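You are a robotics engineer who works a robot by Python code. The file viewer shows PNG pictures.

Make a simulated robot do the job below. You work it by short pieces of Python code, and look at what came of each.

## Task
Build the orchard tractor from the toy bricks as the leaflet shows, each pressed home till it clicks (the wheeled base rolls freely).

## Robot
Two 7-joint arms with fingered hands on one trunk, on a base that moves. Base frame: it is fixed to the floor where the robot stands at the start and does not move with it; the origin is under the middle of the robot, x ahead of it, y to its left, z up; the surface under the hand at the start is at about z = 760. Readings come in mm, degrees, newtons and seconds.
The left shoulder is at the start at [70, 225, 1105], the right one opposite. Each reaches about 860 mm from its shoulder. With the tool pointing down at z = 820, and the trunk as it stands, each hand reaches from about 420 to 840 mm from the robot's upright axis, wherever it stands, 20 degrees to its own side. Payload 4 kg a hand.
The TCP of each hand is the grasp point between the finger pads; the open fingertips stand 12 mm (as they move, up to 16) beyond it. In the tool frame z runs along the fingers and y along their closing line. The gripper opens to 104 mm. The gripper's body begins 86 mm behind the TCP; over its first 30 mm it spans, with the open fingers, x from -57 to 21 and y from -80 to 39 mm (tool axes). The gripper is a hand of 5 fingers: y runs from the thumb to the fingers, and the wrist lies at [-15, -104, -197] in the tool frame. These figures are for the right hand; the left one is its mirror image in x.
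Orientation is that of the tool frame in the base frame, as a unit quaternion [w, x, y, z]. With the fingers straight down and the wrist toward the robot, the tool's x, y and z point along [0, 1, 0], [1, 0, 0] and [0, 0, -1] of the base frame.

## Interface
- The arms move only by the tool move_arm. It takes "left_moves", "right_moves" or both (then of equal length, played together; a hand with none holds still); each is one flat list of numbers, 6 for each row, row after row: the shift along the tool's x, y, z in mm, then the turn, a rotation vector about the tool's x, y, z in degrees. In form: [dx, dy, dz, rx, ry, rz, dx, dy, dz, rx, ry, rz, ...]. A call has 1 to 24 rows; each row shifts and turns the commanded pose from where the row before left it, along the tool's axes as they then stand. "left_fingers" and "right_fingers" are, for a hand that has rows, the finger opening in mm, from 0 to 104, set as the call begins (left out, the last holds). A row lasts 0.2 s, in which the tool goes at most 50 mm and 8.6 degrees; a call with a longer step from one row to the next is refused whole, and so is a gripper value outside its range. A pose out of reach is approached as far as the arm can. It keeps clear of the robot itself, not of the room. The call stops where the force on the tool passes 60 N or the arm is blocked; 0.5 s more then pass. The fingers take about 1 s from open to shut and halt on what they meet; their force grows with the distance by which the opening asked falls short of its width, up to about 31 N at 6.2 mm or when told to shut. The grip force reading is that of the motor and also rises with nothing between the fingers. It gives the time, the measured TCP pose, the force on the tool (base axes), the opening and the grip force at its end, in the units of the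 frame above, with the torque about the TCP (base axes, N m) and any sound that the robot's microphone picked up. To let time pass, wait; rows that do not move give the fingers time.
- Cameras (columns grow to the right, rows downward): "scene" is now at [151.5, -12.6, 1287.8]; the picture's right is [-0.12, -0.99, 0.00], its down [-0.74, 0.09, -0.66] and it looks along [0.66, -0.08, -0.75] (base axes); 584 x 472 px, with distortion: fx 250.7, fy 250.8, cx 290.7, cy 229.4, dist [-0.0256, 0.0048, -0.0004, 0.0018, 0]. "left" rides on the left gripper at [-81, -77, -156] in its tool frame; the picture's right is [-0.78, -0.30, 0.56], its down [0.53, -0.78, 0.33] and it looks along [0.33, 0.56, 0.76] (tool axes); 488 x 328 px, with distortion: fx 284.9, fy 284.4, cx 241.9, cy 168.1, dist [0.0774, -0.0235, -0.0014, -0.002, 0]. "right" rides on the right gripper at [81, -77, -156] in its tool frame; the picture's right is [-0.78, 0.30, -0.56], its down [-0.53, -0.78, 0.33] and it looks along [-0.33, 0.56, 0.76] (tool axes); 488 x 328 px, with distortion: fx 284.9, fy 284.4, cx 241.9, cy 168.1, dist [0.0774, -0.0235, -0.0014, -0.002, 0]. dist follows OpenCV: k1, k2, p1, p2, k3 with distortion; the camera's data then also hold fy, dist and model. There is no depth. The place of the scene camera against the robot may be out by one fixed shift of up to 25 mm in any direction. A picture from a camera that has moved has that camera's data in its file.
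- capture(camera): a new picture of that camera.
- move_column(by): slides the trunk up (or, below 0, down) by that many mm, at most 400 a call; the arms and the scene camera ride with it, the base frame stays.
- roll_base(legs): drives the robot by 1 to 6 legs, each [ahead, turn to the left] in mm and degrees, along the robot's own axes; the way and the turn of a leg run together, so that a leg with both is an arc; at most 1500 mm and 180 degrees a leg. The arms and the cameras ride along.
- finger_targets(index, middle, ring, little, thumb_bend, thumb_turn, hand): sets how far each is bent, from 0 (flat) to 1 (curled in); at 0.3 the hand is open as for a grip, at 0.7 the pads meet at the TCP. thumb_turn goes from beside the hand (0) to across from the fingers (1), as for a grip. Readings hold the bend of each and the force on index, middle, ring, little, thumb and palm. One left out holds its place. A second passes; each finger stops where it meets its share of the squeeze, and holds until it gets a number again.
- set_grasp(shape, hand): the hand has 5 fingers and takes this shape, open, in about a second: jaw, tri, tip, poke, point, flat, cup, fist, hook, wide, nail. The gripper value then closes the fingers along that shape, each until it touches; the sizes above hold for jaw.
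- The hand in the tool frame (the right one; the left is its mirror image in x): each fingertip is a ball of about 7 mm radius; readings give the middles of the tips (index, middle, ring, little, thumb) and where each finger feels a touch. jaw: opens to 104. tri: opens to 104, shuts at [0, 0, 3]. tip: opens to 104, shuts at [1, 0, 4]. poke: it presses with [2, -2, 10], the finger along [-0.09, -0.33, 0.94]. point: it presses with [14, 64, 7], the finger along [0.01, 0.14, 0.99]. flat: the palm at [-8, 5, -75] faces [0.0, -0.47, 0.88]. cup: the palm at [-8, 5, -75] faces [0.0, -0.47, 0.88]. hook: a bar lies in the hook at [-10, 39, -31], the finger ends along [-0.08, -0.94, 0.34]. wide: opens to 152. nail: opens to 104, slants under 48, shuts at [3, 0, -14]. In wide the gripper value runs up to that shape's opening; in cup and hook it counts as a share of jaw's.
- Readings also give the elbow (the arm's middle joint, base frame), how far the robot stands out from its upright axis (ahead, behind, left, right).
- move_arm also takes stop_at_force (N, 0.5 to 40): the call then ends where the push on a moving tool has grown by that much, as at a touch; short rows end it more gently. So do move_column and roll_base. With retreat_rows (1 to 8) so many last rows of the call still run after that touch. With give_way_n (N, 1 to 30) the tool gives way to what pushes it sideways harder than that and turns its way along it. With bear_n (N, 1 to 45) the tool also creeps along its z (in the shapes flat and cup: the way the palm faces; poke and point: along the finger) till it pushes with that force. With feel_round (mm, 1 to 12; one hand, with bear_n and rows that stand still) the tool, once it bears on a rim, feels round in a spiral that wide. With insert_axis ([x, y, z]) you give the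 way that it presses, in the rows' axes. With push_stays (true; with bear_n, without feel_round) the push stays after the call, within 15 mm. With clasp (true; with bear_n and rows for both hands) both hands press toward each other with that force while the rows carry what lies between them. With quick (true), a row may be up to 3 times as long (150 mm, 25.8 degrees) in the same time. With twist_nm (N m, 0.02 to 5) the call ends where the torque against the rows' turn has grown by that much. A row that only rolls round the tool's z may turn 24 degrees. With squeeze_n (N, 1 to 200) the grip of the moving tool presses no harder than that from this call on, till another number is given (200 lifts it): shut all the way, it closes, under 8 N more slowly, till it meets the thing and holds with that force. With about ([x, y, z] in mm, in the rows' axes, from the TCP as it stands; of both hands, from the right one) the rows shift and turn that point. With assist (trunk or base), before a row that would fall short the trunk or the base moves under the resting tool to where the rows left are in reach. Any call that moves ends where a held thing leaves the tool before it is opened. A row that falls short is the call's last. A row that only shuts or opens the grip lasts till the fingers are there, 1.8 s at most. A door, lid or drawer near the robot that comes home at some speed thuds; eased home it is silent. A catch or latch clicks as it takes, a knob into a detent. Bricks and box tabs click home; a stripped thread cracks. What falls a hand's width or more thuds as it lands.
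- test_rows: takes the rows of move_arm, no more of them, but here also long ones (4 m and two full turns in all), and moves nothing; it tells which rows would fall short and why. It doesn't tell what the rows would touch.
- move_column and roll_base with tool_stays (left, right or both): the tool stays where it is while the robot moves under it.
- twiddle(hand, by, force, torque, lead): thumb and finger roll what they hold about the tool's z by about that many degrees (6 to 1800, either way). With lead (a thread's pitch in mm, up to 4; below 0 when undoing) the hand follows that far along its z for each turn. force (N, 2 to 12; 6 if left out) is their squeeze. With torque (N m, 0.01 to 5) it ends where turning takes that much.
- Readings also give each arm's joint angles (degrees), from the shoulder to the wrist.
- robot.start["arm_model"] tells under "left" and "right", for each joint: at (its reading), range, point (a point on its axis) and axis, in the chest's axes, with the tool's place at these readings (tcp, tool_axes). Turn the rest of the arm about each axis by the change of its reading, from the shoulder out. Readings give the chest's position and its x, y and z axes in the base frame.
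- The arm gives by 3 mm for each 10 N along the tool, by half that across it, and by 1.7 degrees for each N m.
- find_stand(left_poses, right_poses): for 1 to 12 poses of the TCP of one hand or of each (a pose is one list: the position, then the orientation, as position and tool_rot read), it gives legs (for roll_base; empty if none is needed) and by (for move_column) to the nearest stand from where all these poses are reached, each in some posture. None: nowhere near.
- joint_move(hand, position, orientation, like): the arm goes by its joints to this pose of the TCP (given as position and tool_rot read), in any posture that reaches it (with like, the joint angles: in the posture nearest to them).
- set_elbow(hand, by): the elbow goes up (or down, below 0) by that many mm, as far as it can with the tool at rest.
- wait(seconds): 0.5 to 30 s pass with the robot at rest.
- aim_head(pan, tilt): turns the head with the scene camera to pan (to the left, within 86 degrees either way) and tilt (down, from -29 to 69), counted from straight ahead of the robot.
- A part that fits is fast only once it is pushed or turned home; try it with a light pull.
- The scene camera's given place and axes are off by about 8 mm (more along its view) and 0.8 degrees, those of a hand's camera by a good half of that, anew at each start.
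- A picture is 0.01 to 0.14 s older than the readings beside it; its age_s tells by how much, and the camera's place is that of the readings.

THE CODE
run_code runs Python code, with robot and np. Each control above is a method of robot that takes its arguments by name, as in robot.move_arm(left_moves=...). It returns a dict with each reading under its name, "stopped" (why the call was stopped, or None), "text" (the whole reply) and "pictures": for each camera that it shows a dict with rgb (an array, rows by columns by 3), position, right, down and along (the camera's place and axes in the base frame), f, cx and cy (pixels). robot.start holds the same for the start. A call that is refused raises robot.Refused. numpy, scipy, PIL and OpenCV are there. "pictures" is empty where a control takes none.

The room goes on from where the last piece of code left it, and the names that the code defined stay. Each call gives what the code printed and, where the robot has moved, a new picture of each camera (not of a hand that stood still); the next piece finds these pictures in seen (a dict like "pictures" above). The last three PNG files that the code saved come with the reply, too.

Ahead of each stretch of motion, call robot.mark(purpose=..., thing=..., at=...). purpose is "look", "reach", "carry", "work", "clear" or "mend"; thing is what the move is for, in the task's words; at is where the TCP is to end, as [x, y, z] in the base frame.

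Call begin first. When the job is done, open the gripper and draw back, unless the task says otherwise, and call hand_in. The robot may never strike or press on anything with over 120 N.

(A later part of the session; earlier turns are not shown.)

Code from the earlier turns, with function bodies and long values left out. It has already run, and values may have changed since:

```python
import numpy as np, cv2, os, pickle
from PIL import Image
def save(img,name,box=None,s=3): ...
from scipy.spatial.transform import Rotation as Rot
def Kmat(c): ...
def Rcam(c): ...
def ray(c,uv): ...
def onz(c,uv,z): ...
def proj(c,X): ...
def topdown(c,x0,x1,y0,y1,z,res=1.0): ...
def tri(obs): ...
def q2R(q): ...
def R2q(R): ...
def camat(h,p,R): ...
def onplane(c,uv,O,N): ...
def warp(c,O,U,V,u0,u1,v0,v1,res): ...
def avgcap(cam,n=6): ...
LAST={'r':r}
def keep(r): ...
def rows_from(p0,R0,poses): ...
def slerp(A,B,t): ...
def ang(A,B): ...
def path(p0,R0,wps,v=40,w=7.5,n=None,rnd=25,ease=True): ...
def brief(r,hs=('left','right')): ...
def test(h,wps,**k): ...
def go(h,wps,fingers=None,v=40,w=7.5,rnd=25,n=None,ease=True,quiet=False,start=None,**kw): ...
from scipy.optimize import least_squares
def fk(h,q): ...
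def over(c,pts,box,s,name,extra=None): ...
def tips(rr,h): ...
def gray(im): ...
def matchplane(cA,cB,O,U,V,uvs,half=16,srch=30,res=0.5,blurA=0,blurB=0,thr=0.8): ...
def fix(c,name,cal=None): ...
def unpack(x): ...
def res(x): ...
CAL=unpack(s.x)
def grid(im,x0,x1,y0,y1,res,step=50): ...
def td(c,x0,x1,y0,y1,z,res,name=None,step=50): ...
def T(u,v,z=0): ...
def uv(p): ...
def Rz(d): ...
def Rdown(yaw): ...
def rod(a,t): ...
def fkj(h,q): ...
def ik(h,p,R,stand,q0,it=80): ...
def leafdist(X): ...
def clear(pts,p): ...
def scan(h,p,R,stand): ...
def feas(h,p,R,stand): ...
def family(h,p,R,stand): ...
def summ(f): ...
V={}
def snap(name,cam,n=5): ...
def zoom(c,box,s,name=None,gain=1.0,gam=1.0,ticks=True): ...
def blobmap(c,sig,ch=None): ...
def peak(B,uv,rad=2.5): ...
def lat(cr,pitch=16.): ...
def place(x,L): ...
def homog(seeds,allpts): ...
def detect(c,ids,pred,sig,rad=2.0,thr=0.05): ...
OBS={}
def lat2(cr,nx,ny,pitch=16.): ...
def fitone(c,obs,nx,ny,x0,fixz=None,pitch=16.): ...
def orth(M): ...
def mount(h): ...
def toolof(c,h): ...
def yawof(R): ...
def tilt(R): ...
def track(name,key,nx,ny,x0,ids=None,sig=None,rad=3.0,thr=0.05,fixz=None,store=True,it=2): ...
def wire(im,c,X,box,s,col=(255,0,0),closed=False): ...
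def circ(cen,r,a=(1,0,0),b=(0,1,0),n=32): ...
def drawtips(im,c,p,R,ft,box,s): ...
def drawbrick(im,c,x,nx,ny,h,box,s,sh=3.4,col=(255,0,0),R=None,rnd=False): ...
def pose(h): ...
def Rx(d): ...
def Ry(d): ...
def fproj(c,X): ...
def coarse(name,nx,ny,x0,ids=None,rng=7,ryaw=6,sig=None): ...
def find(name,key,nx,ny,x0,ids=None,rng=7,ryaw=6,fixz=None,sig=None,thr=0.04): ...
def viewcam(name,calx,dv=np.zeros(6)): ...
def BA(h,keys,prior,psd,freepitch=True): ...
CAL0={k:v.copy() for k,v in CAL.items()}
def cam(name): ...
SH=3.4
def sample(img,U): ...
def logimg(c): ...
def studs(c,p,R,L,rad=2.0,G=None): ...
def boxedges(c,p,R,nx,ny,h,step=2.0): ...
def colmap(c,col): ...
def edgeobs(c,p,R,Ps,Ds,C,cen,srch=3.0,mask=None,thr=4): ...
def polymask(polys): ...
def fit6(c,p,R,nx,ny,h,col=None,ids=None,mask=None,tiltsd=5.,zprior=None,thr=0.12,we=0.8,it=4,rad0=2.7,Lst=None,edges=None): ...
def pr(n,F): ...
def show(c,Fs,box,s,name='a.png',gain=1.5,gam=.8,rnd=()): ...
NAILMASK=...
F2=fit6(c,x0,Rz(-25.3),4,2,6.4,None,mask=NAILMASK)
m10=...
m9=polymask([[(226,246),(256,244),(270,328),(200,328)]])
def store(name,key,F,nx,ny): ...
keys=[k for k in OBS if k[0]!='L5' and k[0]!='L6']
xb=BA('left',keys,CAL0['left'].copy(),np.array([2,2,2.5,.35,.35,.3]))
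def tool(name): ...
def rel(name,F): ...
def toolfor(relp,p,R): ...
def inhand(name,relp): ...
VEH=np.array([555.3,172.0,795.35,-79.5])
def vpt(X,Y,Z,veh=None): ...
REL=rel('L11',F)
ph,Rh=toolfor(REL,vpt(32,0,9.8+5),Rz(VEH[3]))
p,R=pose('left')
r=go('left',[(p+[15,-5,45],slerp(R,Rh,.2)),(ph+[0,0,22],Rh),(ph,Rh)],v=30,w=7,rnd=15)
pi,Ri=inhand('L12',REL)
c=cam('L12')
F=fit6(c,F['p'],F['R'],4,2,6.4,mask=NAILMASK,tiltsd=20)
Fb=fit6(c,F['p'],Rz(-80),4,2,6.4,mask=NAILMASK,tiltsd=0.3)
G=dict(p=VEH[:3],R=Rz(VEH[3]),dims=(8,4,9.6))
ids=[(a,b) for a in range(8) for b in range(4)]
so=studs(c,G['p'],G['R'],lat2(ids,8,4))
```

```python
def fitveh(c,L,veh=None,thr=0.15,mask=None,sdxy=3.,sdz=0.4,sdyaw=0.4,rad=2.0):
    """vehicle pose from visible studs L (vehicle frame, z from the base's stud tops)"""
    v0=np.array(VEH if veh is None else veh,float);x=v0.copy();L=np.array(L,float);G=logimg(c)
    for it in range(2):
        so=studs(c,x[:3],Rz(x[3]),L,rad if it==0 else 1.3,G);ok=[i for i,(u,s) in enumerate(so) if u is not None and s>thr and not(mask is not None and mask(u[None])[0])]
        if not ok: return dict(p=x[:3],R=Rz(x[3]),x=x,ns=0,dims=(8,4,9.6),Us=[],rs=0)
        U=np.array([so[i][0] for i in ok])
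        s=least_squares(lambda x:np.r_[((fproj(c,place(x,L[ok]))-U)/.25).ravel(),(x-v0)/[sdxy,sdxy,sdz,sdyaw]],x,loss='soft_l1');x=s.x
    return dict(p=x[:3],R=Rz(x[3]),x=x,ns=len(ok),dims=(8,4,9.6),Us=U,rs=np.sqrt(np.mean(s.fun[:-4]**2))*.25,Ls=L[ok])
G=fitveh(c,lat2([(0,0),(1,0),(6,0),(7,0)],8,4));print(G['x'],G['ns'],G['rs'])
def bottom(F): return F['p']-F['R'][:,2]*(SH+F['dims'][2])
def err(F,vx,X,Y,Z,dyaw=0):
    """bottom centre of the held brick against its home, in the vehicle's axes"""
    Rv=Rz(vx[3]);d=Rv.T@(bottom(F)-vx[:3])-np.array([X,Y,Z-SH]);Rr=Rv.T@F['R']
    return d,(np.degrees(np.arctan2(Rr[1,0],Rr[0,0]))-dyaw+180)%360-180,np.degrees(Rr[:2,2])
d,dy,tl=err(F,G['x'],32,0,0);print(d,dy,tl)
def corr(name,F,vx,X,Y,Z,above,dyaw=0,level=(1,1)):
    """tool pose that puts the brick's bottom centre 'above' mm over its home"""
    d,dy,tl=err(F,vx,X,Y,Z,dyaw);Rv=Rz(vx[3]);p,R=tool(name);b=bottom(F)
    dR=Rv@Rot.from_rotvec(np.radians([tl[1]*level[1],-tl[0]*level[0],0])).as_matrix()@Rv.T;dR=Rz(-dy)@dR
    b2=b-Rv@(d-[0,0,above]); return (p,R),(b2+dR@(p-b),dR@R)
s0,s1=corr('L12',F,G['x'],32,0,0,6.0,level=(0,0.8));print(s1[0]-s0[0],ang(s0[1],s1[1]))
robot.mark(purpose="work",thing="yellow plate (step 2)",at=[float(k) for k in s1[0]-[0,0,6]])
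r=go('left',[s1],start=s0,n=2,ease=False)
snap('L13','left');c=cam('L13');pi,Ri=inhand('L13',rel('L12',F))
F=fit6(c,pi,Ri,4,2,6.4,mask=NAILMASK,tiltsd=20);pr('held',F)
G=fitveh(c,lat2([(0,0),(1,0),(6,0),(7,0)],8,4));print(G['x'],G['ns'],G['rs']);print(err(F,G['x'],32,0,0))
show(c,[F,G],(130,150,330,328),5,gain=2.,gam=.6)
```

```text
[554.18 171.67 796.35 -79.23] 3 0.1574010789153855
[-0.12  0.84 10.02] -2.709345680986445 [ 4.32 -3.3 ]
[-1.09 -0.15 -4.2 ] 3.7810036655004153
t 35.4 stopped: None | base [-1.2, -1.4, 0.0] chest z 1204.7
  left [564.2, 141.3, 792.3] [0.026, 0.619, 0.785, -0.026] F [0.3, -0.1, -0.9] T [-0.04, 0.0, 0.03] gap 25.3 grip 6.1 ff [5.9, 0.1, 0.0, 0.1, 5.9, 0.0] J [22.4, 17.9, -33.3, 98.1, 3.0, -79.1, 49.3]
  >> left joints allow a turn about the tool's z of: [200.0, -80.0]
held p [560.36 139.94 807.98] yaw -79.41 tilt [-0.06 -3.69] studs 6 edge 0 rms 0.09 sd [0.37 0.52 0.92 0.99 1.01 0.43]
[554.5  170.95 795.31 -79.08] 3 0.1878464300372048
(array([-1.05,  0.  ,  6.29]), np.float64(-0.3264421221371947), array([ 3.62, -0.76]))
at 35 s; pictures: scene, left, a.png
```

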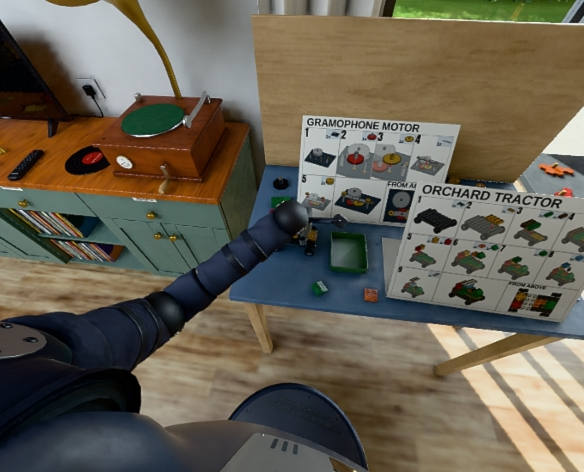

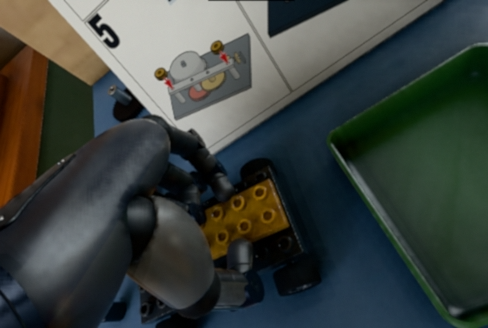

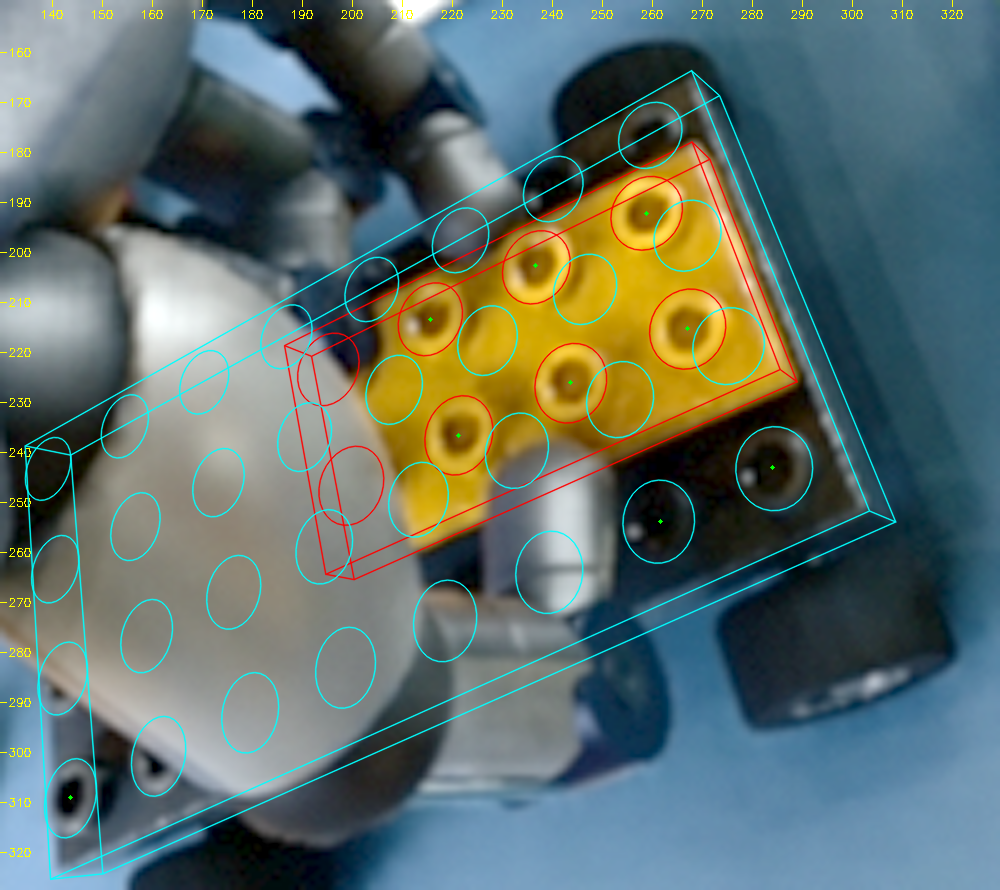

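```python
s0,s1=corr('L13',F,G['x'],32,0,0,3.5,level=(0.8,0.6));print(s1[0]-s0[0],ang(s0[1],s1[1]))
r=go('left',[s1],start=s0,n=2,ease=False)
REL=rel('L13',F)
def press(h,n,rows=5,**kw):
    R=q2R(LAST['r'][h+'_tool_rot']);ax=[float(k) for k in R.T@[0,0,-1]]
    r=keep(robot.move_arm(**{h+'_moves':[0]*6*rows},bear_n=n,insert_axis=ax,**kw));brief(r,(h,));print(r[h+'_fingertips'],r.get(h+'_touch'));return r
try: r=press('left',5)
except robot.Refused as e: print(e); r=keep(robot.move_arm(left_moves=[0]*30,bear_n=5));brief(r,('left',))
snap('L14','left');c=cam('L14');pi,Ri=inhand('L14',REL)
F=fit6(c,pi,Ri,4,2,6.4,mask=NAILMASK,tiltsd=20);pr('held',F)
G=fitveh(c,lat2([(0,0),(1,0),(6,0),(7,0),(7,3),(6,3)],8,4));print(G['x'],G['ns'],G['rs']);print(err(F,G['x'],32,0,0))
show(c,[F,G],(130,150,330,328),5,gain=2.,gam=.6)
```

```text
[ 0.21 -1.35 -2.81] 2.947107899068331
t 36.1 stopped: None | base [-1.2, -1.4, 0.0] chest z 1204.7
  left [565.4, 140.7, 791.0] [0.04, 0.615, 0.786, -0.044] F [-1.2, 0.0, 1.5] T [0.03, 0.02, 0.0] gap 25.3 grip 6.1 ff [6.1, 0.0, 0.1, 0.0, 7.0, 0.0] J [21.8, 17.9, -32.0, 97.9, 4.7, -77.7, 49.7]
  >> left joints allow a turn about the tool's z of: [200.0, -90.0]
t 37.5 stopped: None | base [-1.2, -1.4, 0.0] chest z 1204.2
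  left [565.7, 140.6, 790.5] [0.042, 0.616, 0.786, -0.042] F [-1.1, -0.3, 5.0] T [0.02, 0.02, -0.03] gap 26.1 grip 6.2 ff [7.4, 0.1, 0.1, 0.1, 8.6, 0.1] J [21.8, 17.9, -32.0, 97.7, 4.5, -77.4, 49.7]
  >> left joints allow a turn about the tool's z of: [200.0, -90.0]
[[-2.9, 18.5, -13.0], [8.9, -2.6, -59.1], [24.0, -4.7, -66.3], [36.7, -5.0, -70.5], [-1.1, -25.2, -13.7]] [[1.0, 13.8, -9.9], None, None, None, [1.2, -19.1, -8.5]]
held p [562.17 140.21 806.43] yaw -79.41 tilt [ 0.34 -0.78] studs 6 edge 0 rms 0.11 sd [0.36 0.47 0.93 1.   1.08 0.43]
[555.27 172.12 795.79 -79.79] 6 0.5383088236272355
(array([0.48, 1.1 , 4.24]), np.float64(0.3749577504806041), array([0.83, 0.19]))
at 37 s; pictures: scene, a.png
```

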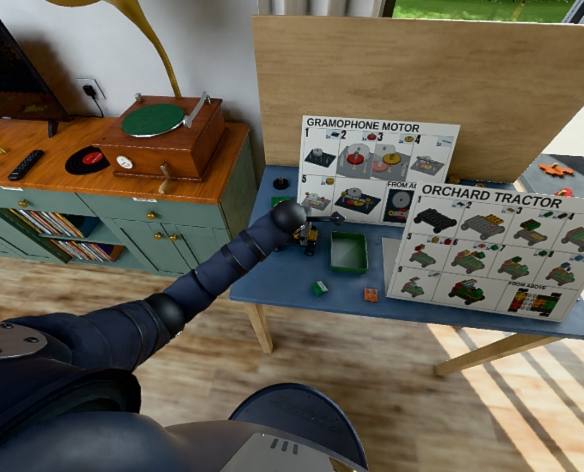

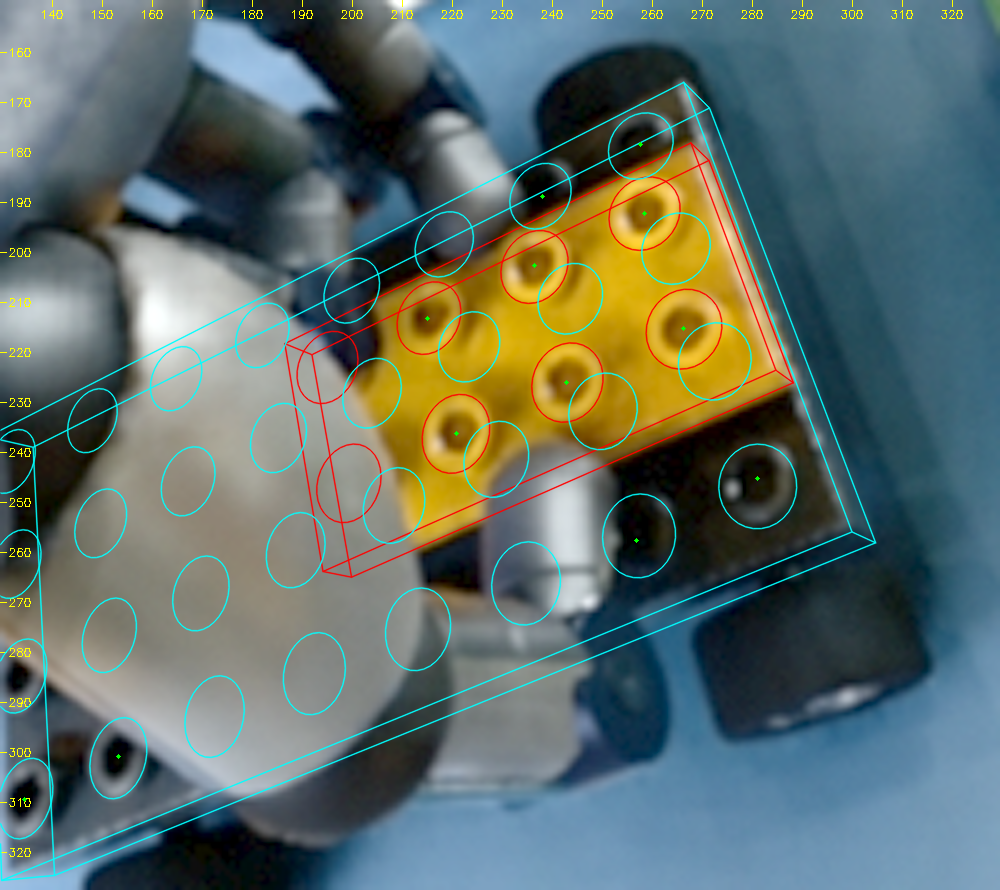

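```python
def slide(h,dw,n,steps=4,extra=2,**kw):
    R=q2R(LAST['r'][h+'_tool_rot']);ax=[float(k) for k in R.T@[0,0,-1]];d=[float(k) for k in R.T@np.array(dw)/steps]
    r=keep(robot.move_arm(**{h+'_moves':(d+[0,0,0])*steps+[0]*6*extra},bear_n=n,insert_axis=ax,**kw));brief(r,(h,));print(r[h+'_fingertips'],r.get(h+'_touch'));return r
r=slide('left',Rz(VEH[3])@[-0.2,-1.6,0],4)
snap('L15','left');c=cam('L15');pi,Ri=inhand('L15',REL)
F=fit6(c,pi,Ri,4,2,6.4,mask=NAILMASK,tiltsd=20);pr('held',F)
G=fitveh(c,lat2([(0,0),(1,0),(6,0),(7,0),(7,3),(6,3)],8,4));print(G['x'],G['ns'],G['rs']);print(err(F,G['x'],32,0,0))
show(c,[F,G],(130,150,330,328),5,gain=2.,gam=.6)
```

```text
t 38.9 stopped: None | base [-1.2, -1.4, 0.0] chest z 1204.2
  left [565.0, 140.4, 790.4] [0.042, 0.616, 0.786, -0.042] F [1.2, 0.7, 3.2] T [0.01, 0.01, -0.03] gap 25.7 grip 5.9 ff [8.1, 0.0, 0.1, 0.0, 7.4, 0.0] J [21.6, 18.0, -32.0, 98.0, 4.4, -77.4, 49.7]
  >> left joints allow a turn about the tool's z of: [200.0, -90.0]
[[-2.9, 18.5, -13.0], [8.9, -2.6, -59.1], [24.0, -4.7, -66.3], [36.7, -5.0, -70.5], [-2.5, -24.9, -13.6]] [[1.5, 13.7, -9.1], None, None, None, [0.0, -19.0, -9.6]]
held p [561.26 139.89 806.68] yaw -77.49 tilt [ 0.67 -0.48] studs 6 edge 0 rms 0.09 sd [0.34 0.44 0.86 0.95 1.01 0.4 ]
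[555.31 171.99 795.83 -79.49] 6 0.4977759404156688
(array([ 0.54, -0.1 ,  4.45]), np.float64(2.002428342498689), array([0.6 , 0.57]))
at 39 s; pictures: scene, a.png
```

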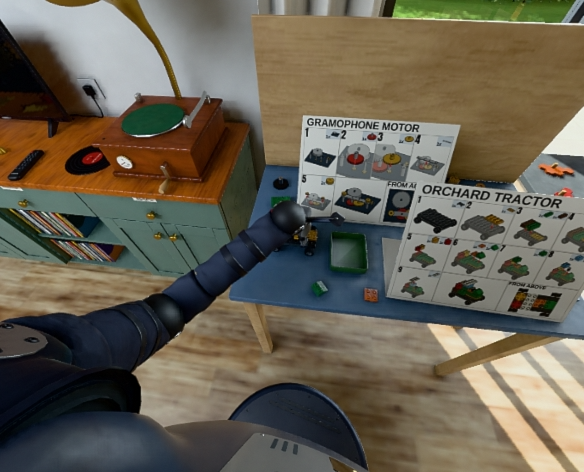

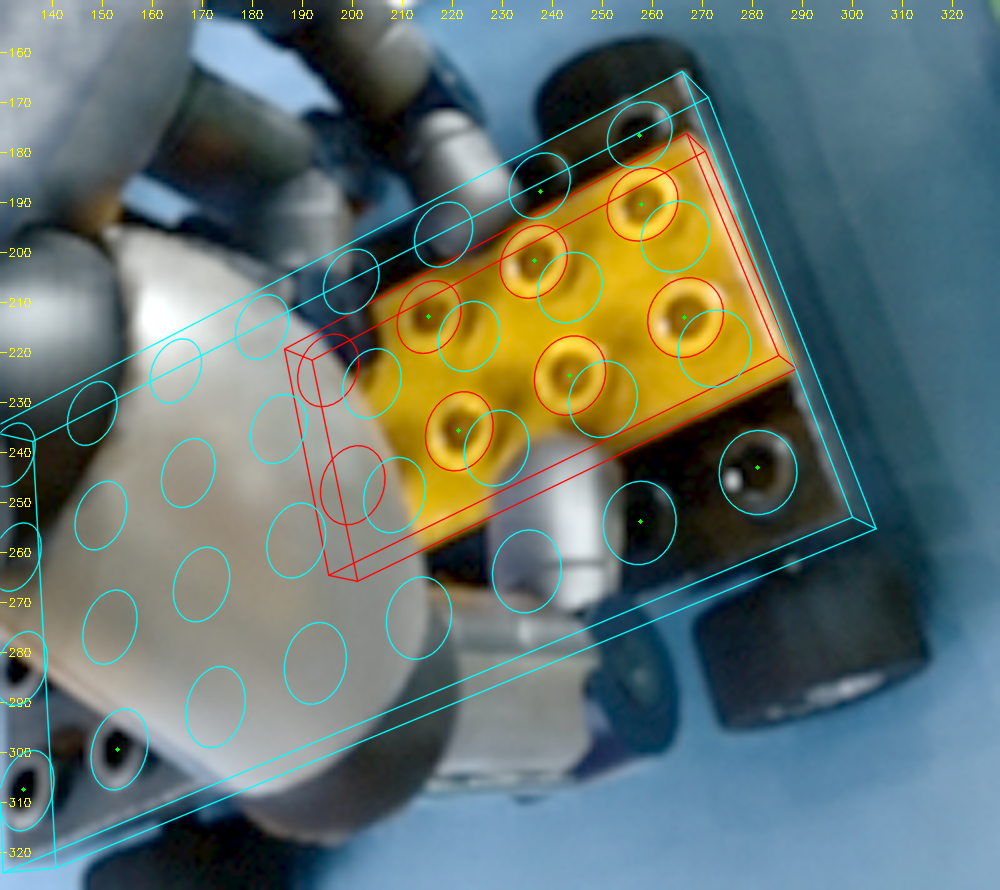

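```python
def enh(im,gain=2.5,gam=.6): return (np.clip(im.astype(np.float32)/255*gain,0,1)**gam*255).astype(np.uint8)
def rect(c,vx,Z,X0,X1,Y0,Y1,res=0.1,gain=2.5,gam=.6,gridon=True):
    Rv=Rz(vx[3]);im=enh(warp(c,np.array(vx[:3])+[0,0,Z],Rv[:,0],Rv[:,1],X0,X1,Y0,Y1,res),gain,gam)
    if gridon:
        for l in lat2([(a,b) for a in range(8) for b in range(4)],8,4):
            q=(int((l[0]-X0)/res),int((Y1-l[1])/res));cv2.circle(im,q,int(4.7/res),(255,0,0),1);cv2.circle(im,q,1,(255,0,0),-1)
    return im
c11=cam('L9');G9=fit6(c11,VEH[:3],Rz(VEH[3]),8,4,9.6,thr=0.3,tiltsd=0.1);pr('veh',G9)
box=(280,60,488,150);im=zoom(c11,box,7,gain=2.2,gam=.7)
for sh,col in((3.4,(255,0,0)),(4.6,(0,255,0))):
    for l in lat2([(a,0) for a in range(7)],8,4): wire(im,c11,G9['p']+circ(l-[0,0,sh],4.7)[16:]@G9['R'].T,box,7,col)
    wire(im,c11,G9['p']+np.array([[-63.9,0,-sh],[-63.9,-31.9,-sh],[-30,-31.9,-sh],[0,-31.9,-sh]])@G9['R'].T,box,7,col)
Image.fromarray(im).save('a.png')
snap('L15','left',n=16);c=cam('L15')
a=rect(c,G['x'],0,-68,72,-40,40,0.12,gain=4);b=rect(c,G['x'],10.8,-68,72,-40,40,0.12,gain=1.5,gam=.8)
Image.fromarray(np.vstack([a,b])).save('b.png')
```

```text
veh p [555.23 172.16 794.92] yaw -79.39 tilt [ 0.07 -0.06] studs 23 edge 0 rms 0.08 sd [0.12 0.11 0.2  0.1  0.11 0.07]
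at 39 s; pictures: a.png, b.png
```

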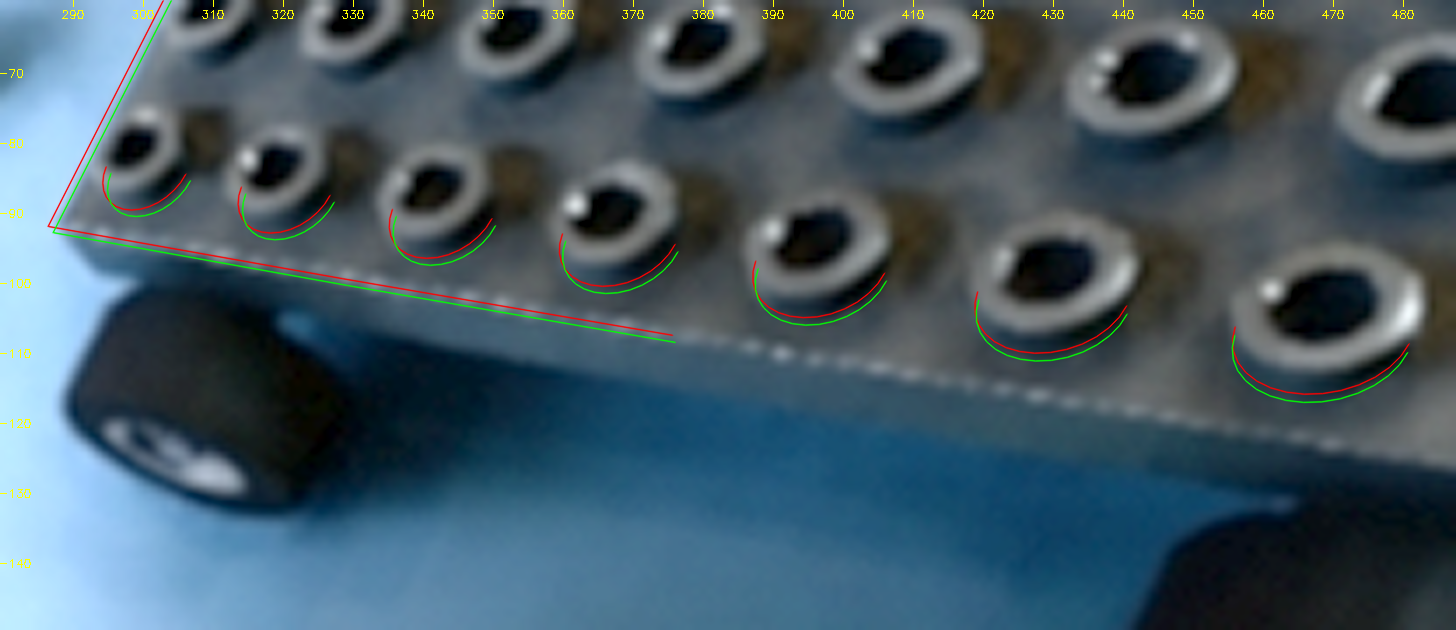

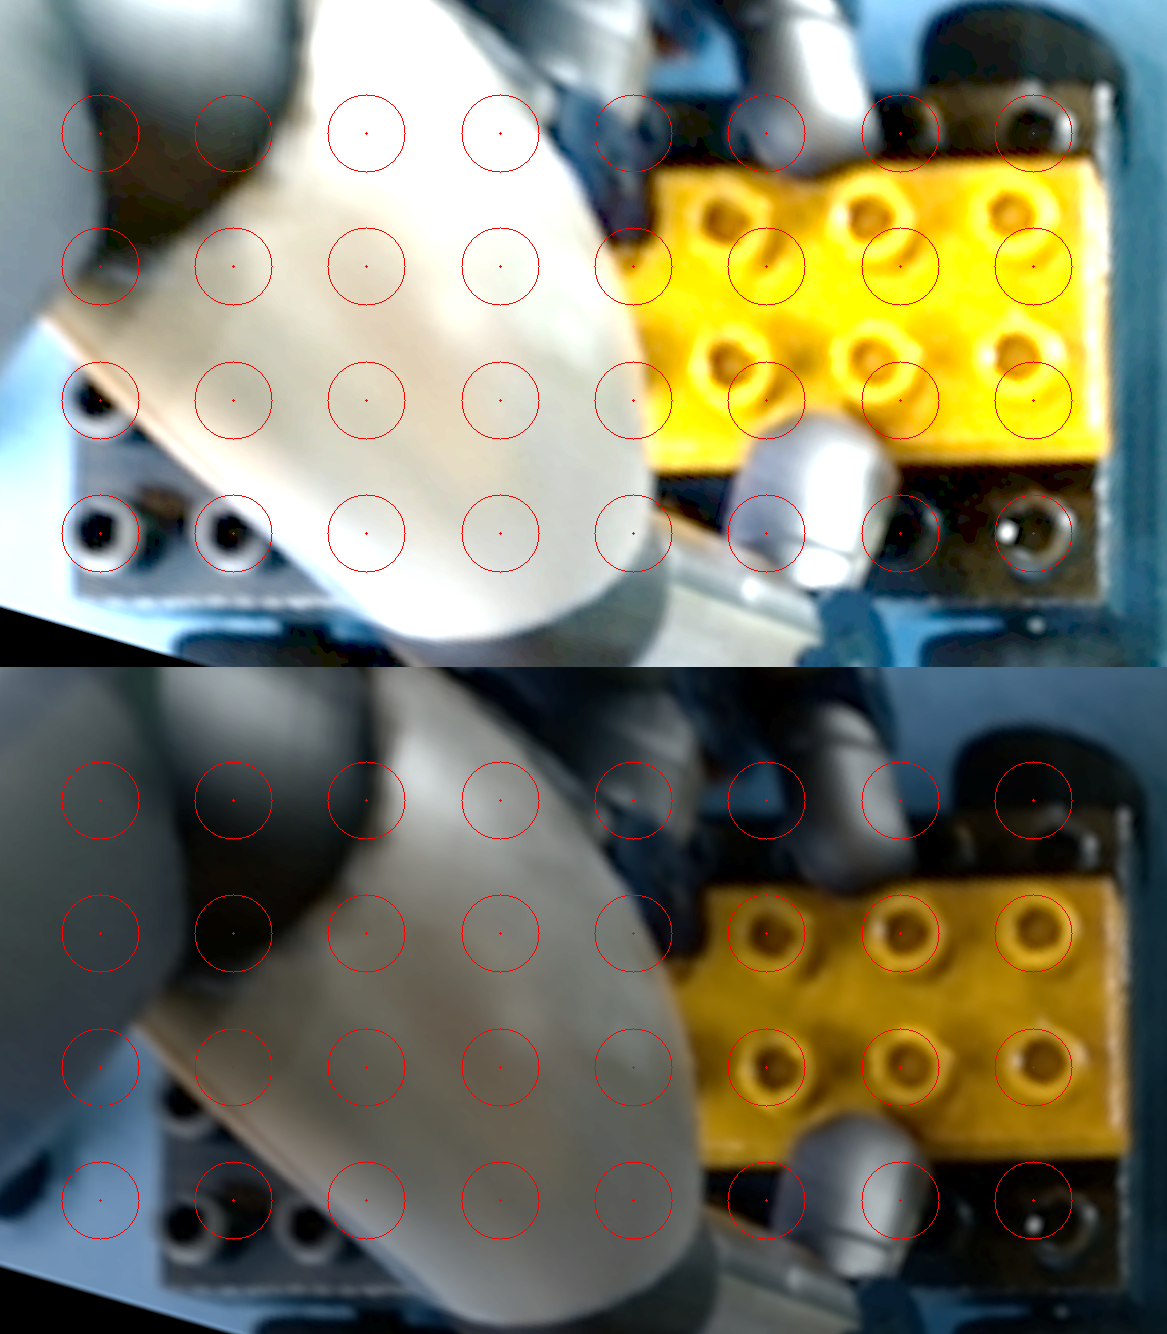

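```python
SH=4.5
VS=lat2([(0,0),(1,0),(6,0),(7,0),(7,3),(6,3),(0,1)],8,4)
def measure(name,REL,dims,X,Y,Z,L,mask=None,dyaw=0,h='left',n=8,box=(130,150,330,328),tiltsd=20,vmask=None,ids=None,Lst=None,thr=0.12,vthr=0.15,rad0=2.7,zprior=None):
    snap(name,h,n=n);c=cam(name);pi,Ri=inhand(name,REL)
    F=fit6(c,pi,Ri,*dims,mask=mask,tiltsd=tiltsd,ids=ids,Lst=Lst,thr=thr,rad0=rad0,zprior=zprior);pr('held',F)
    G=fitveh(c,L,mask=vmask,thr=vthr);print('veh',G['x'],G['ns'],round(G['rs'],2));d=err(F,G['x'],X,Y,Z,dyaw);print('ERR',d[0],'yaw %.2f'%d[1],'tilt',d[2])
    show(c,[F,G],box,5,gain=2.,gam=.6);return F,G
s0,s1=corr('L15',F,G['x'],32,0,0,6.3,level=(0,0));s1=(s1[0],slerp(s0[1],s1[1],0.6))
r=go('left',[s1],start=s0,n=2,ease=False)
F,G=measure('L16',rel('L15',F),(4,2,6.4),32,0,0,VS,NAILMASK)
```

```text
t 39.9 stopped: None | base [-1.2, -1.4, 0.0] chest z 1204.7
  left [563.1, 141.0, 789.8] [0.041, 0.625, 0.778, -0.042] F [0.3, -0.5, 2.4] T [-0.01, 0.03, 0.0] gap 25.1 grip 5.8 ff [7.5, 0.0, 0.0, 0.1, 6.3, 0.1] J [21.5, 18.6, -32.0, 98.3, 5.5, -76.7, 48.5]
  >> left joints allow a turn about the tool's z of: [200.0, -90.0]
held p [559.95 140.93 806.67] yaw -78.23 tilt [-0.21 -0.8 ] studs 6 edge 0 rms 0.09 sd [0.35 0.43 0.86 0.95 1.03 0.42]
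veh [554.41 173.22 795.63 -79.47] 4 0.38
ERR [ 0.61 -0.39  4.64] yaw 1.24 tilt [ 0.75 -0.35]
at 40 s; pictures: scene, a.png
```

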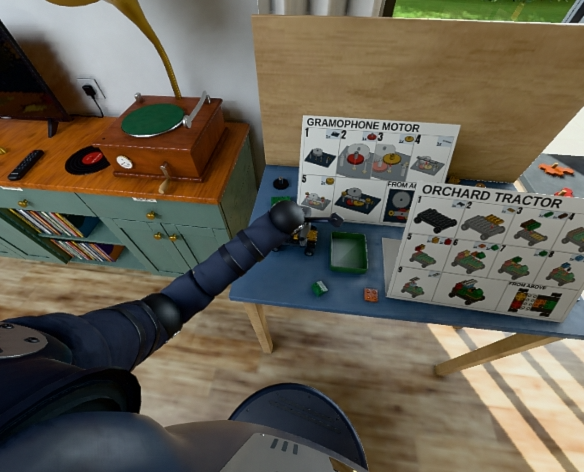

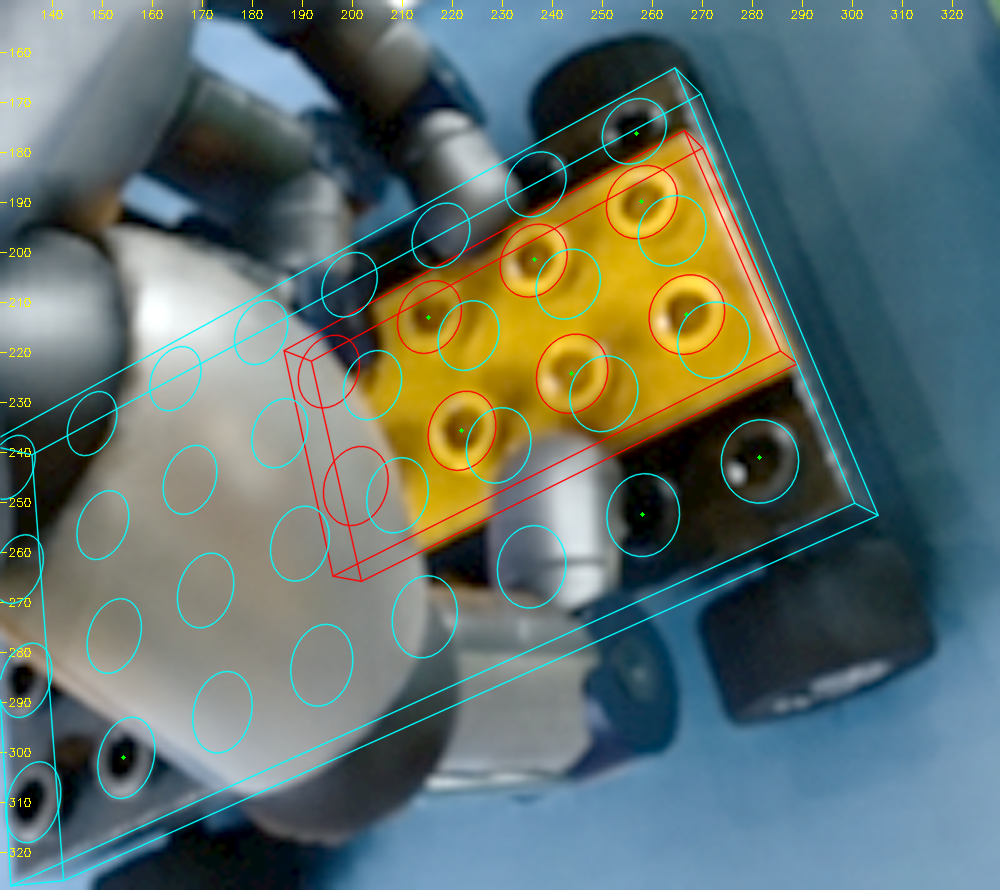

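```python
REL=rel('L16',F)
r=press('left',14,rows=4,feel_round=2)
F,G=measure('L17',REL,(4,2,6.4),32,0,0,VS,NAILMASK)
```

```text
t 56.8 stopped: None | base [-1.2, -1.4, 0.0] chest z 1204.9
  left [564.9, 139.9, 788.9] [0.056, 0.626, 0.777, -0.034] F [0.7, -0.4, 5.6] T [-0.01, 0.05, 0.0] gap 27.6 grip 6.8 ff [9.4, 0.1, 0.1, 0.1, 9.7, 0.0] J [20.0, 18.2, -31.4, 98.7, 3.7, -74.5, 48.5]
  >> left joints allow a turn about the tool's z of: [210.0, -90.0]
  >> the left tool went since the first touch: [0.4, -1.2, -1.7]
[[-2.0, 17.8, -13.9], [8.9, -2.6, -59.1], [24.0, -4.7, -66.3], [36.7, -5.0, -70.5], [-1.3, -23.8, -14.9]] [[-0.6, 13.7, -10.9], None, None, None, [0.8, -20.9, -9.9]]
held p [560.92 139.26 805.95] yaw -78.89 tilt [-1.56 -0.41] studs 6 edge 0 rms 0.07 sd [0.4  0.45 0.88 0.91 1.02 0.41]
veh [554.82 170.19 796.42 -79.36] 6 0.56
ERR [-0.49  0.59  3.14] yaw 0.47 tilt [ 0.11 -1.61]
at 57 s; pictures: scene, a.png
```

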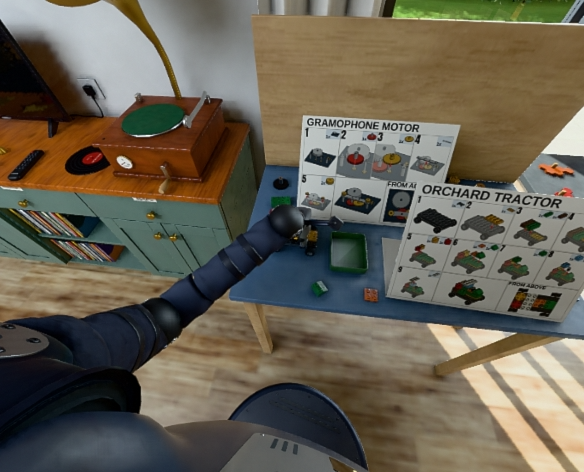

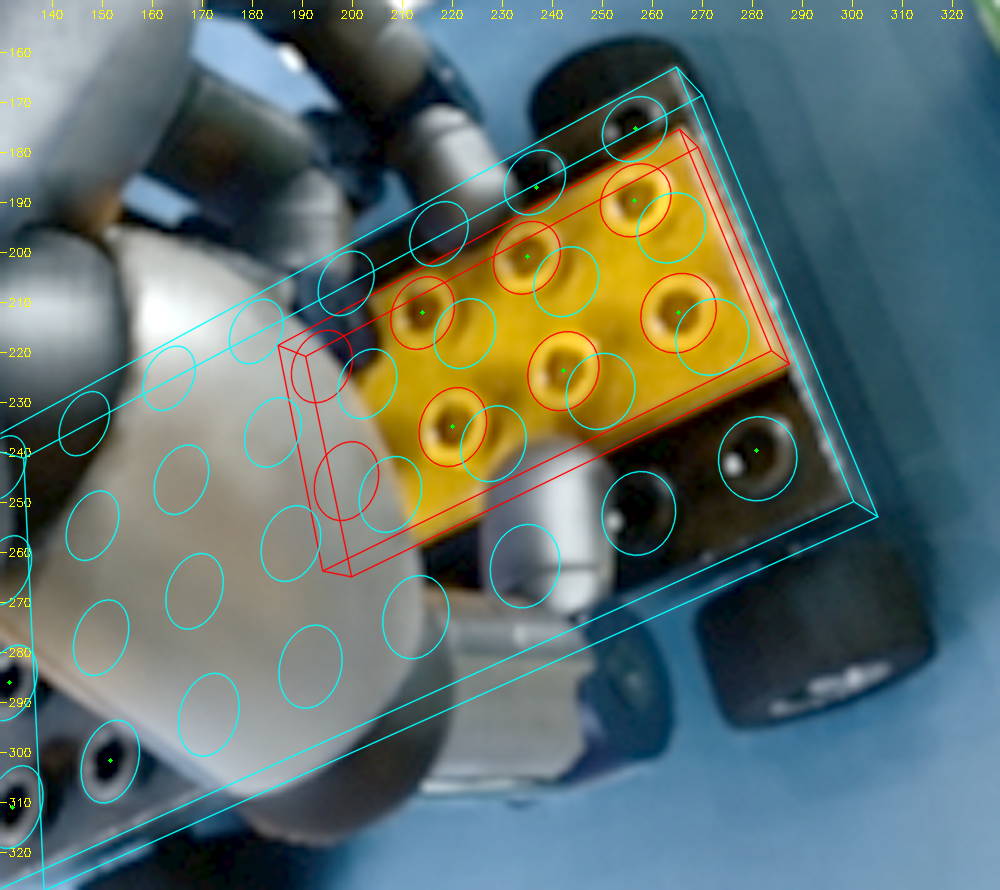

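```python
VEH=np.array([555.2,170.6,795.4,-79.5])
def vert(h,dz):
    R=q2R(LAST['r'][h+'_tool_rot']);return [float(k) for k in R.T@[0,0,dz]]+[0,0,0]
r=keep(robot.move_arm(left_moves=vert('left',1.5)+[0]*6*2,left_fingers=42));brief(r,('left',))
p,R=pose('left');Rp=Rdown(10.5);pc=vpt(32,0,0)
tp=np.array([pc[0],pc[1],832])-Rp@np.array([-2,-2,0])
r=go('left',[(p+[0,0,15],R),(tp,Rp)],v=20,rnd=8)
r=keep(robot.set_grasp(shape='poke',hand='left'));print(r['left_fingertips'])
snap('L18','left');c=cam('L18')
F=fit6(c,vpt(32,0,10),Rz(VEH[3]),4,2,6.4,tiltsd=3);pr('plate',F)
G=fitveh(c,lat2([(a,b) for a in range(8) for b in range(4) if not(a>=3 and b in(1,2)) and not(a>=3 and b==3)],8,4),thr=0.3);print(G['x'],G['ns'],G['rs'],err(F,G['x'],32,0,0))
show(c,[F,G],(130,150,330,328),5,gain=2.,gam=.6)
```

```text
t 58.0 stopped: None | base [-1.2, -1.4, 0.0] chest z 1204.9
  left [564.2, 140.8, 789.6] [0.055, 0.626, 0.777, -0.034] F [1.6, -0.2, 5.8] T [-0.06, 0.17, 0.0] gap 47.7 grip 0.0 ff [0.0, 0.1, 0.0, 0.1, 6.5, 0.1] J [20.0, 18.2, -31.3, 98.9, 3.7, -74.7, 48.5]
  >> left joints allow a turn about the tool's z of: [210.0, -90.0]
t 59.3 stopped: stopped in row 3 (left hand): the held thing left the tool; the commanded pose is now the measured one | base [-1.2, -1.4, 0.0] chest z 1204.2
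  left [563.0, 141.4, 793.8] [0.052, 0.625, 0.778, -0.034] F [0.2, -0.5, 0.8] T [-0.02, 0.03, 0.0] gap 42.7 grip 0.0 ff [0.0, 0.0, 0.1, 0.0, 0.0, 0.0] J [20.1, 18.1, -31.0, 99.9, 3.8, -76.1, 48.2]
  >> left joints allow a turn about the tool's z of: [210.0, -80.0]
  >> stopped in row 3 (left hand): the held thing left the tool; the commanded pose is now the measured one
[[1.5, 18.1, 6.5], [8.5, -3.3, -41.6], [25.5, -6.6, -52.2], [38.4, -9.0, -55.7], [-11.2, 2.1, -39.5]]
plate p [561.03 139.14 805.4 ] yaw -79.50 tilt [0. 0.] studs 0 edge 0 rms 0.00 sd [100. 100. 100.   3.   3. 100.]
[555.2 170.6 795.4 -79.5] 0 0 (array([-0. , -0. ,  3.6]), np.float64(0.0), array([0., 0.]))
at 61 s; pictures: scene, left, a.png
```

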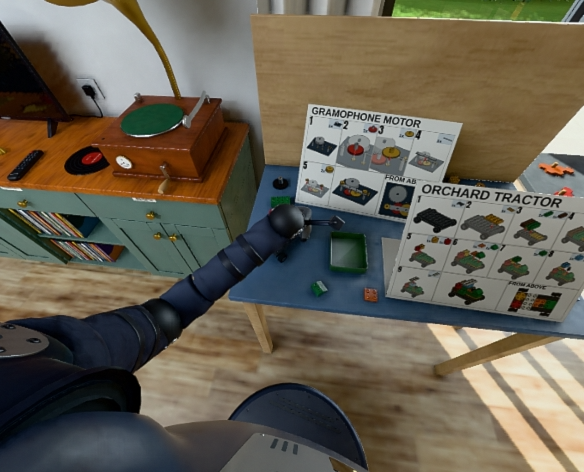

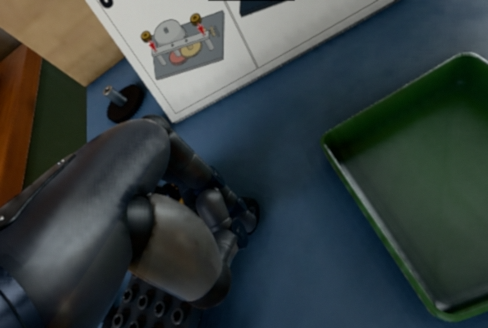

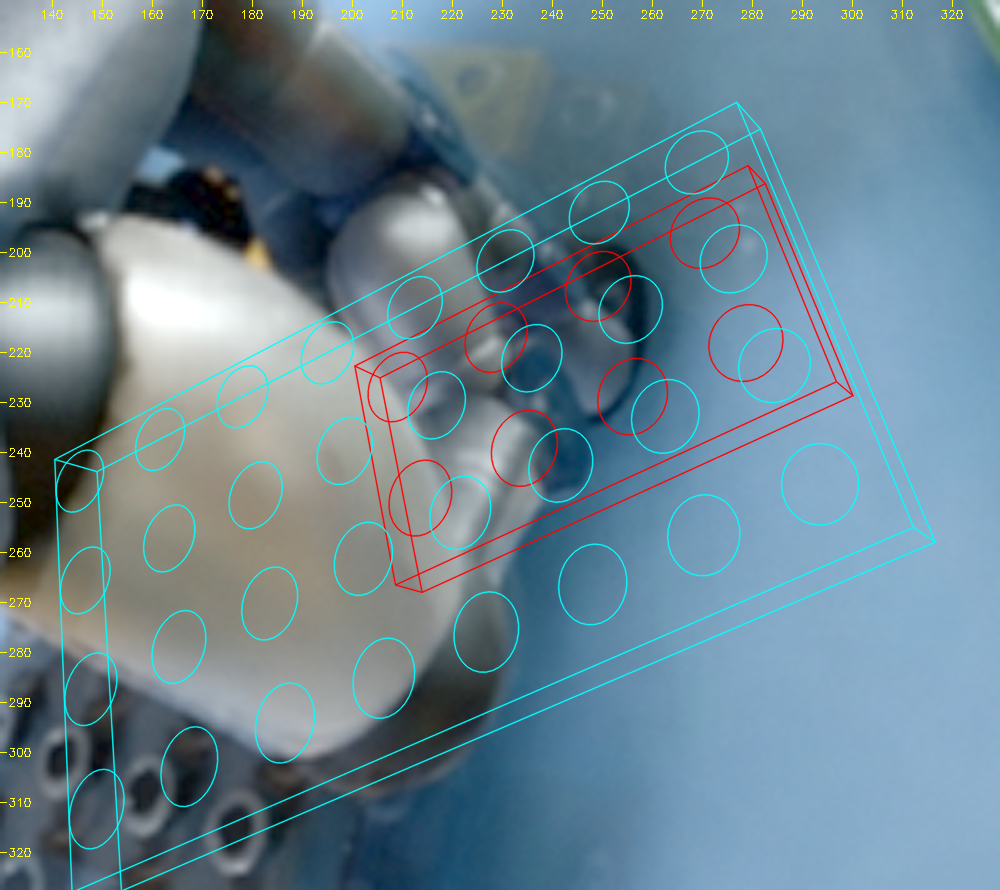

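```python
print(LAST['r']['text'])
snap('L18','left');snap('S3','scene')
zoom(V['S3'][0],(230,90,480,300),5,'a.png',gain=1.2,gam=.8)
zoom(V['S2'][0],(230,90,480,300),5,'b.png',gain=1.2,gam=.8)
save(enh(V['L18'][0]['rgb'],1.6,.7),'c.png',None,3)
```

```text
t: 60.9
left_position: [569.3, 149.1, 806.4]
left_tool_rot: [0.066, 0.622, 0.78, -0.018]
left_wrist_force: [5.3, 11.8, 21.6]
left_torque: [0.2, -0.5, 0.21]
left_finger_gap: 0.1
left_gripper_force: 0.0
left_shape: poke
left_bend: [0.56, 0.89, 0.93, 0.92, 1.0, 0.95]
left_finger forces: [30.4, 0.0, 0.0, 0.1, 0.0, 0.0]
left_fingertips: [[1.5, 18.1, 6.5], [8.5, -3.3, -41.6], [25.5, -6.6, -52.2], [38.4, -9.0, -55.7], [-11.2, 2.1, -39.5]]
left_touch: [[1.3, 19.5, 11.0], -, -, -, -]
left_joint angles: [20.2, 18.6, -30.6, 101.0, 2.3, -75.8, 48.7]
left_elbow: [196.0, 320.8, 914.1]
right_position: [509.3, -530.4, 1004.7]
right_tool_rot: [-0.094, 0.622, 0.664, 0.404]
right_wrist_force: [-0.7, 1.0, -0.3]
right_torque: [-0.01, 0.01, 0.0]
right_finger_gap: 103.8
right_gripper_force: 0.0
right_shape: jaw
right_bend: [0.3, 0.3, 0.3, 0.3, 0.3, 0.97]
right_finger forces: [0.0, 0.0, 0.0, 0.0, 0.1, 0.0]
right_fingertips: [[5.8, 58.4, 2.8], [-10.6, 58.9, 4.0], [-28.0, 58.8, 0.4], [-44.2, 57.3, -19.4], [0.0, -59.0, 1.8]]
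right_joint angles: [10.1, 44.0, 38.2, 75.6, 94.7, -77.2, -22.1]
right_elbow: [124.0, -462.6, 982.9]
trunk travel left (down, up): [-699.0, 241.0]
robot x, y, heading: [-1.0, -1.4, 0.1]
stands out: [610.0, 270.0, 395.0, 723.0]
chest position: [-2.7, -0.0, 1204.6]
chest axes: [[1.0, 0.0016, 0.0015], [-0.0016, 1.0, -0.0017], [-0.0015, 0.0017, 1.0]]
head pan, tilt: [20.0, 52.1]
at 61 s; pictures: a.png, b.png, c.png
```

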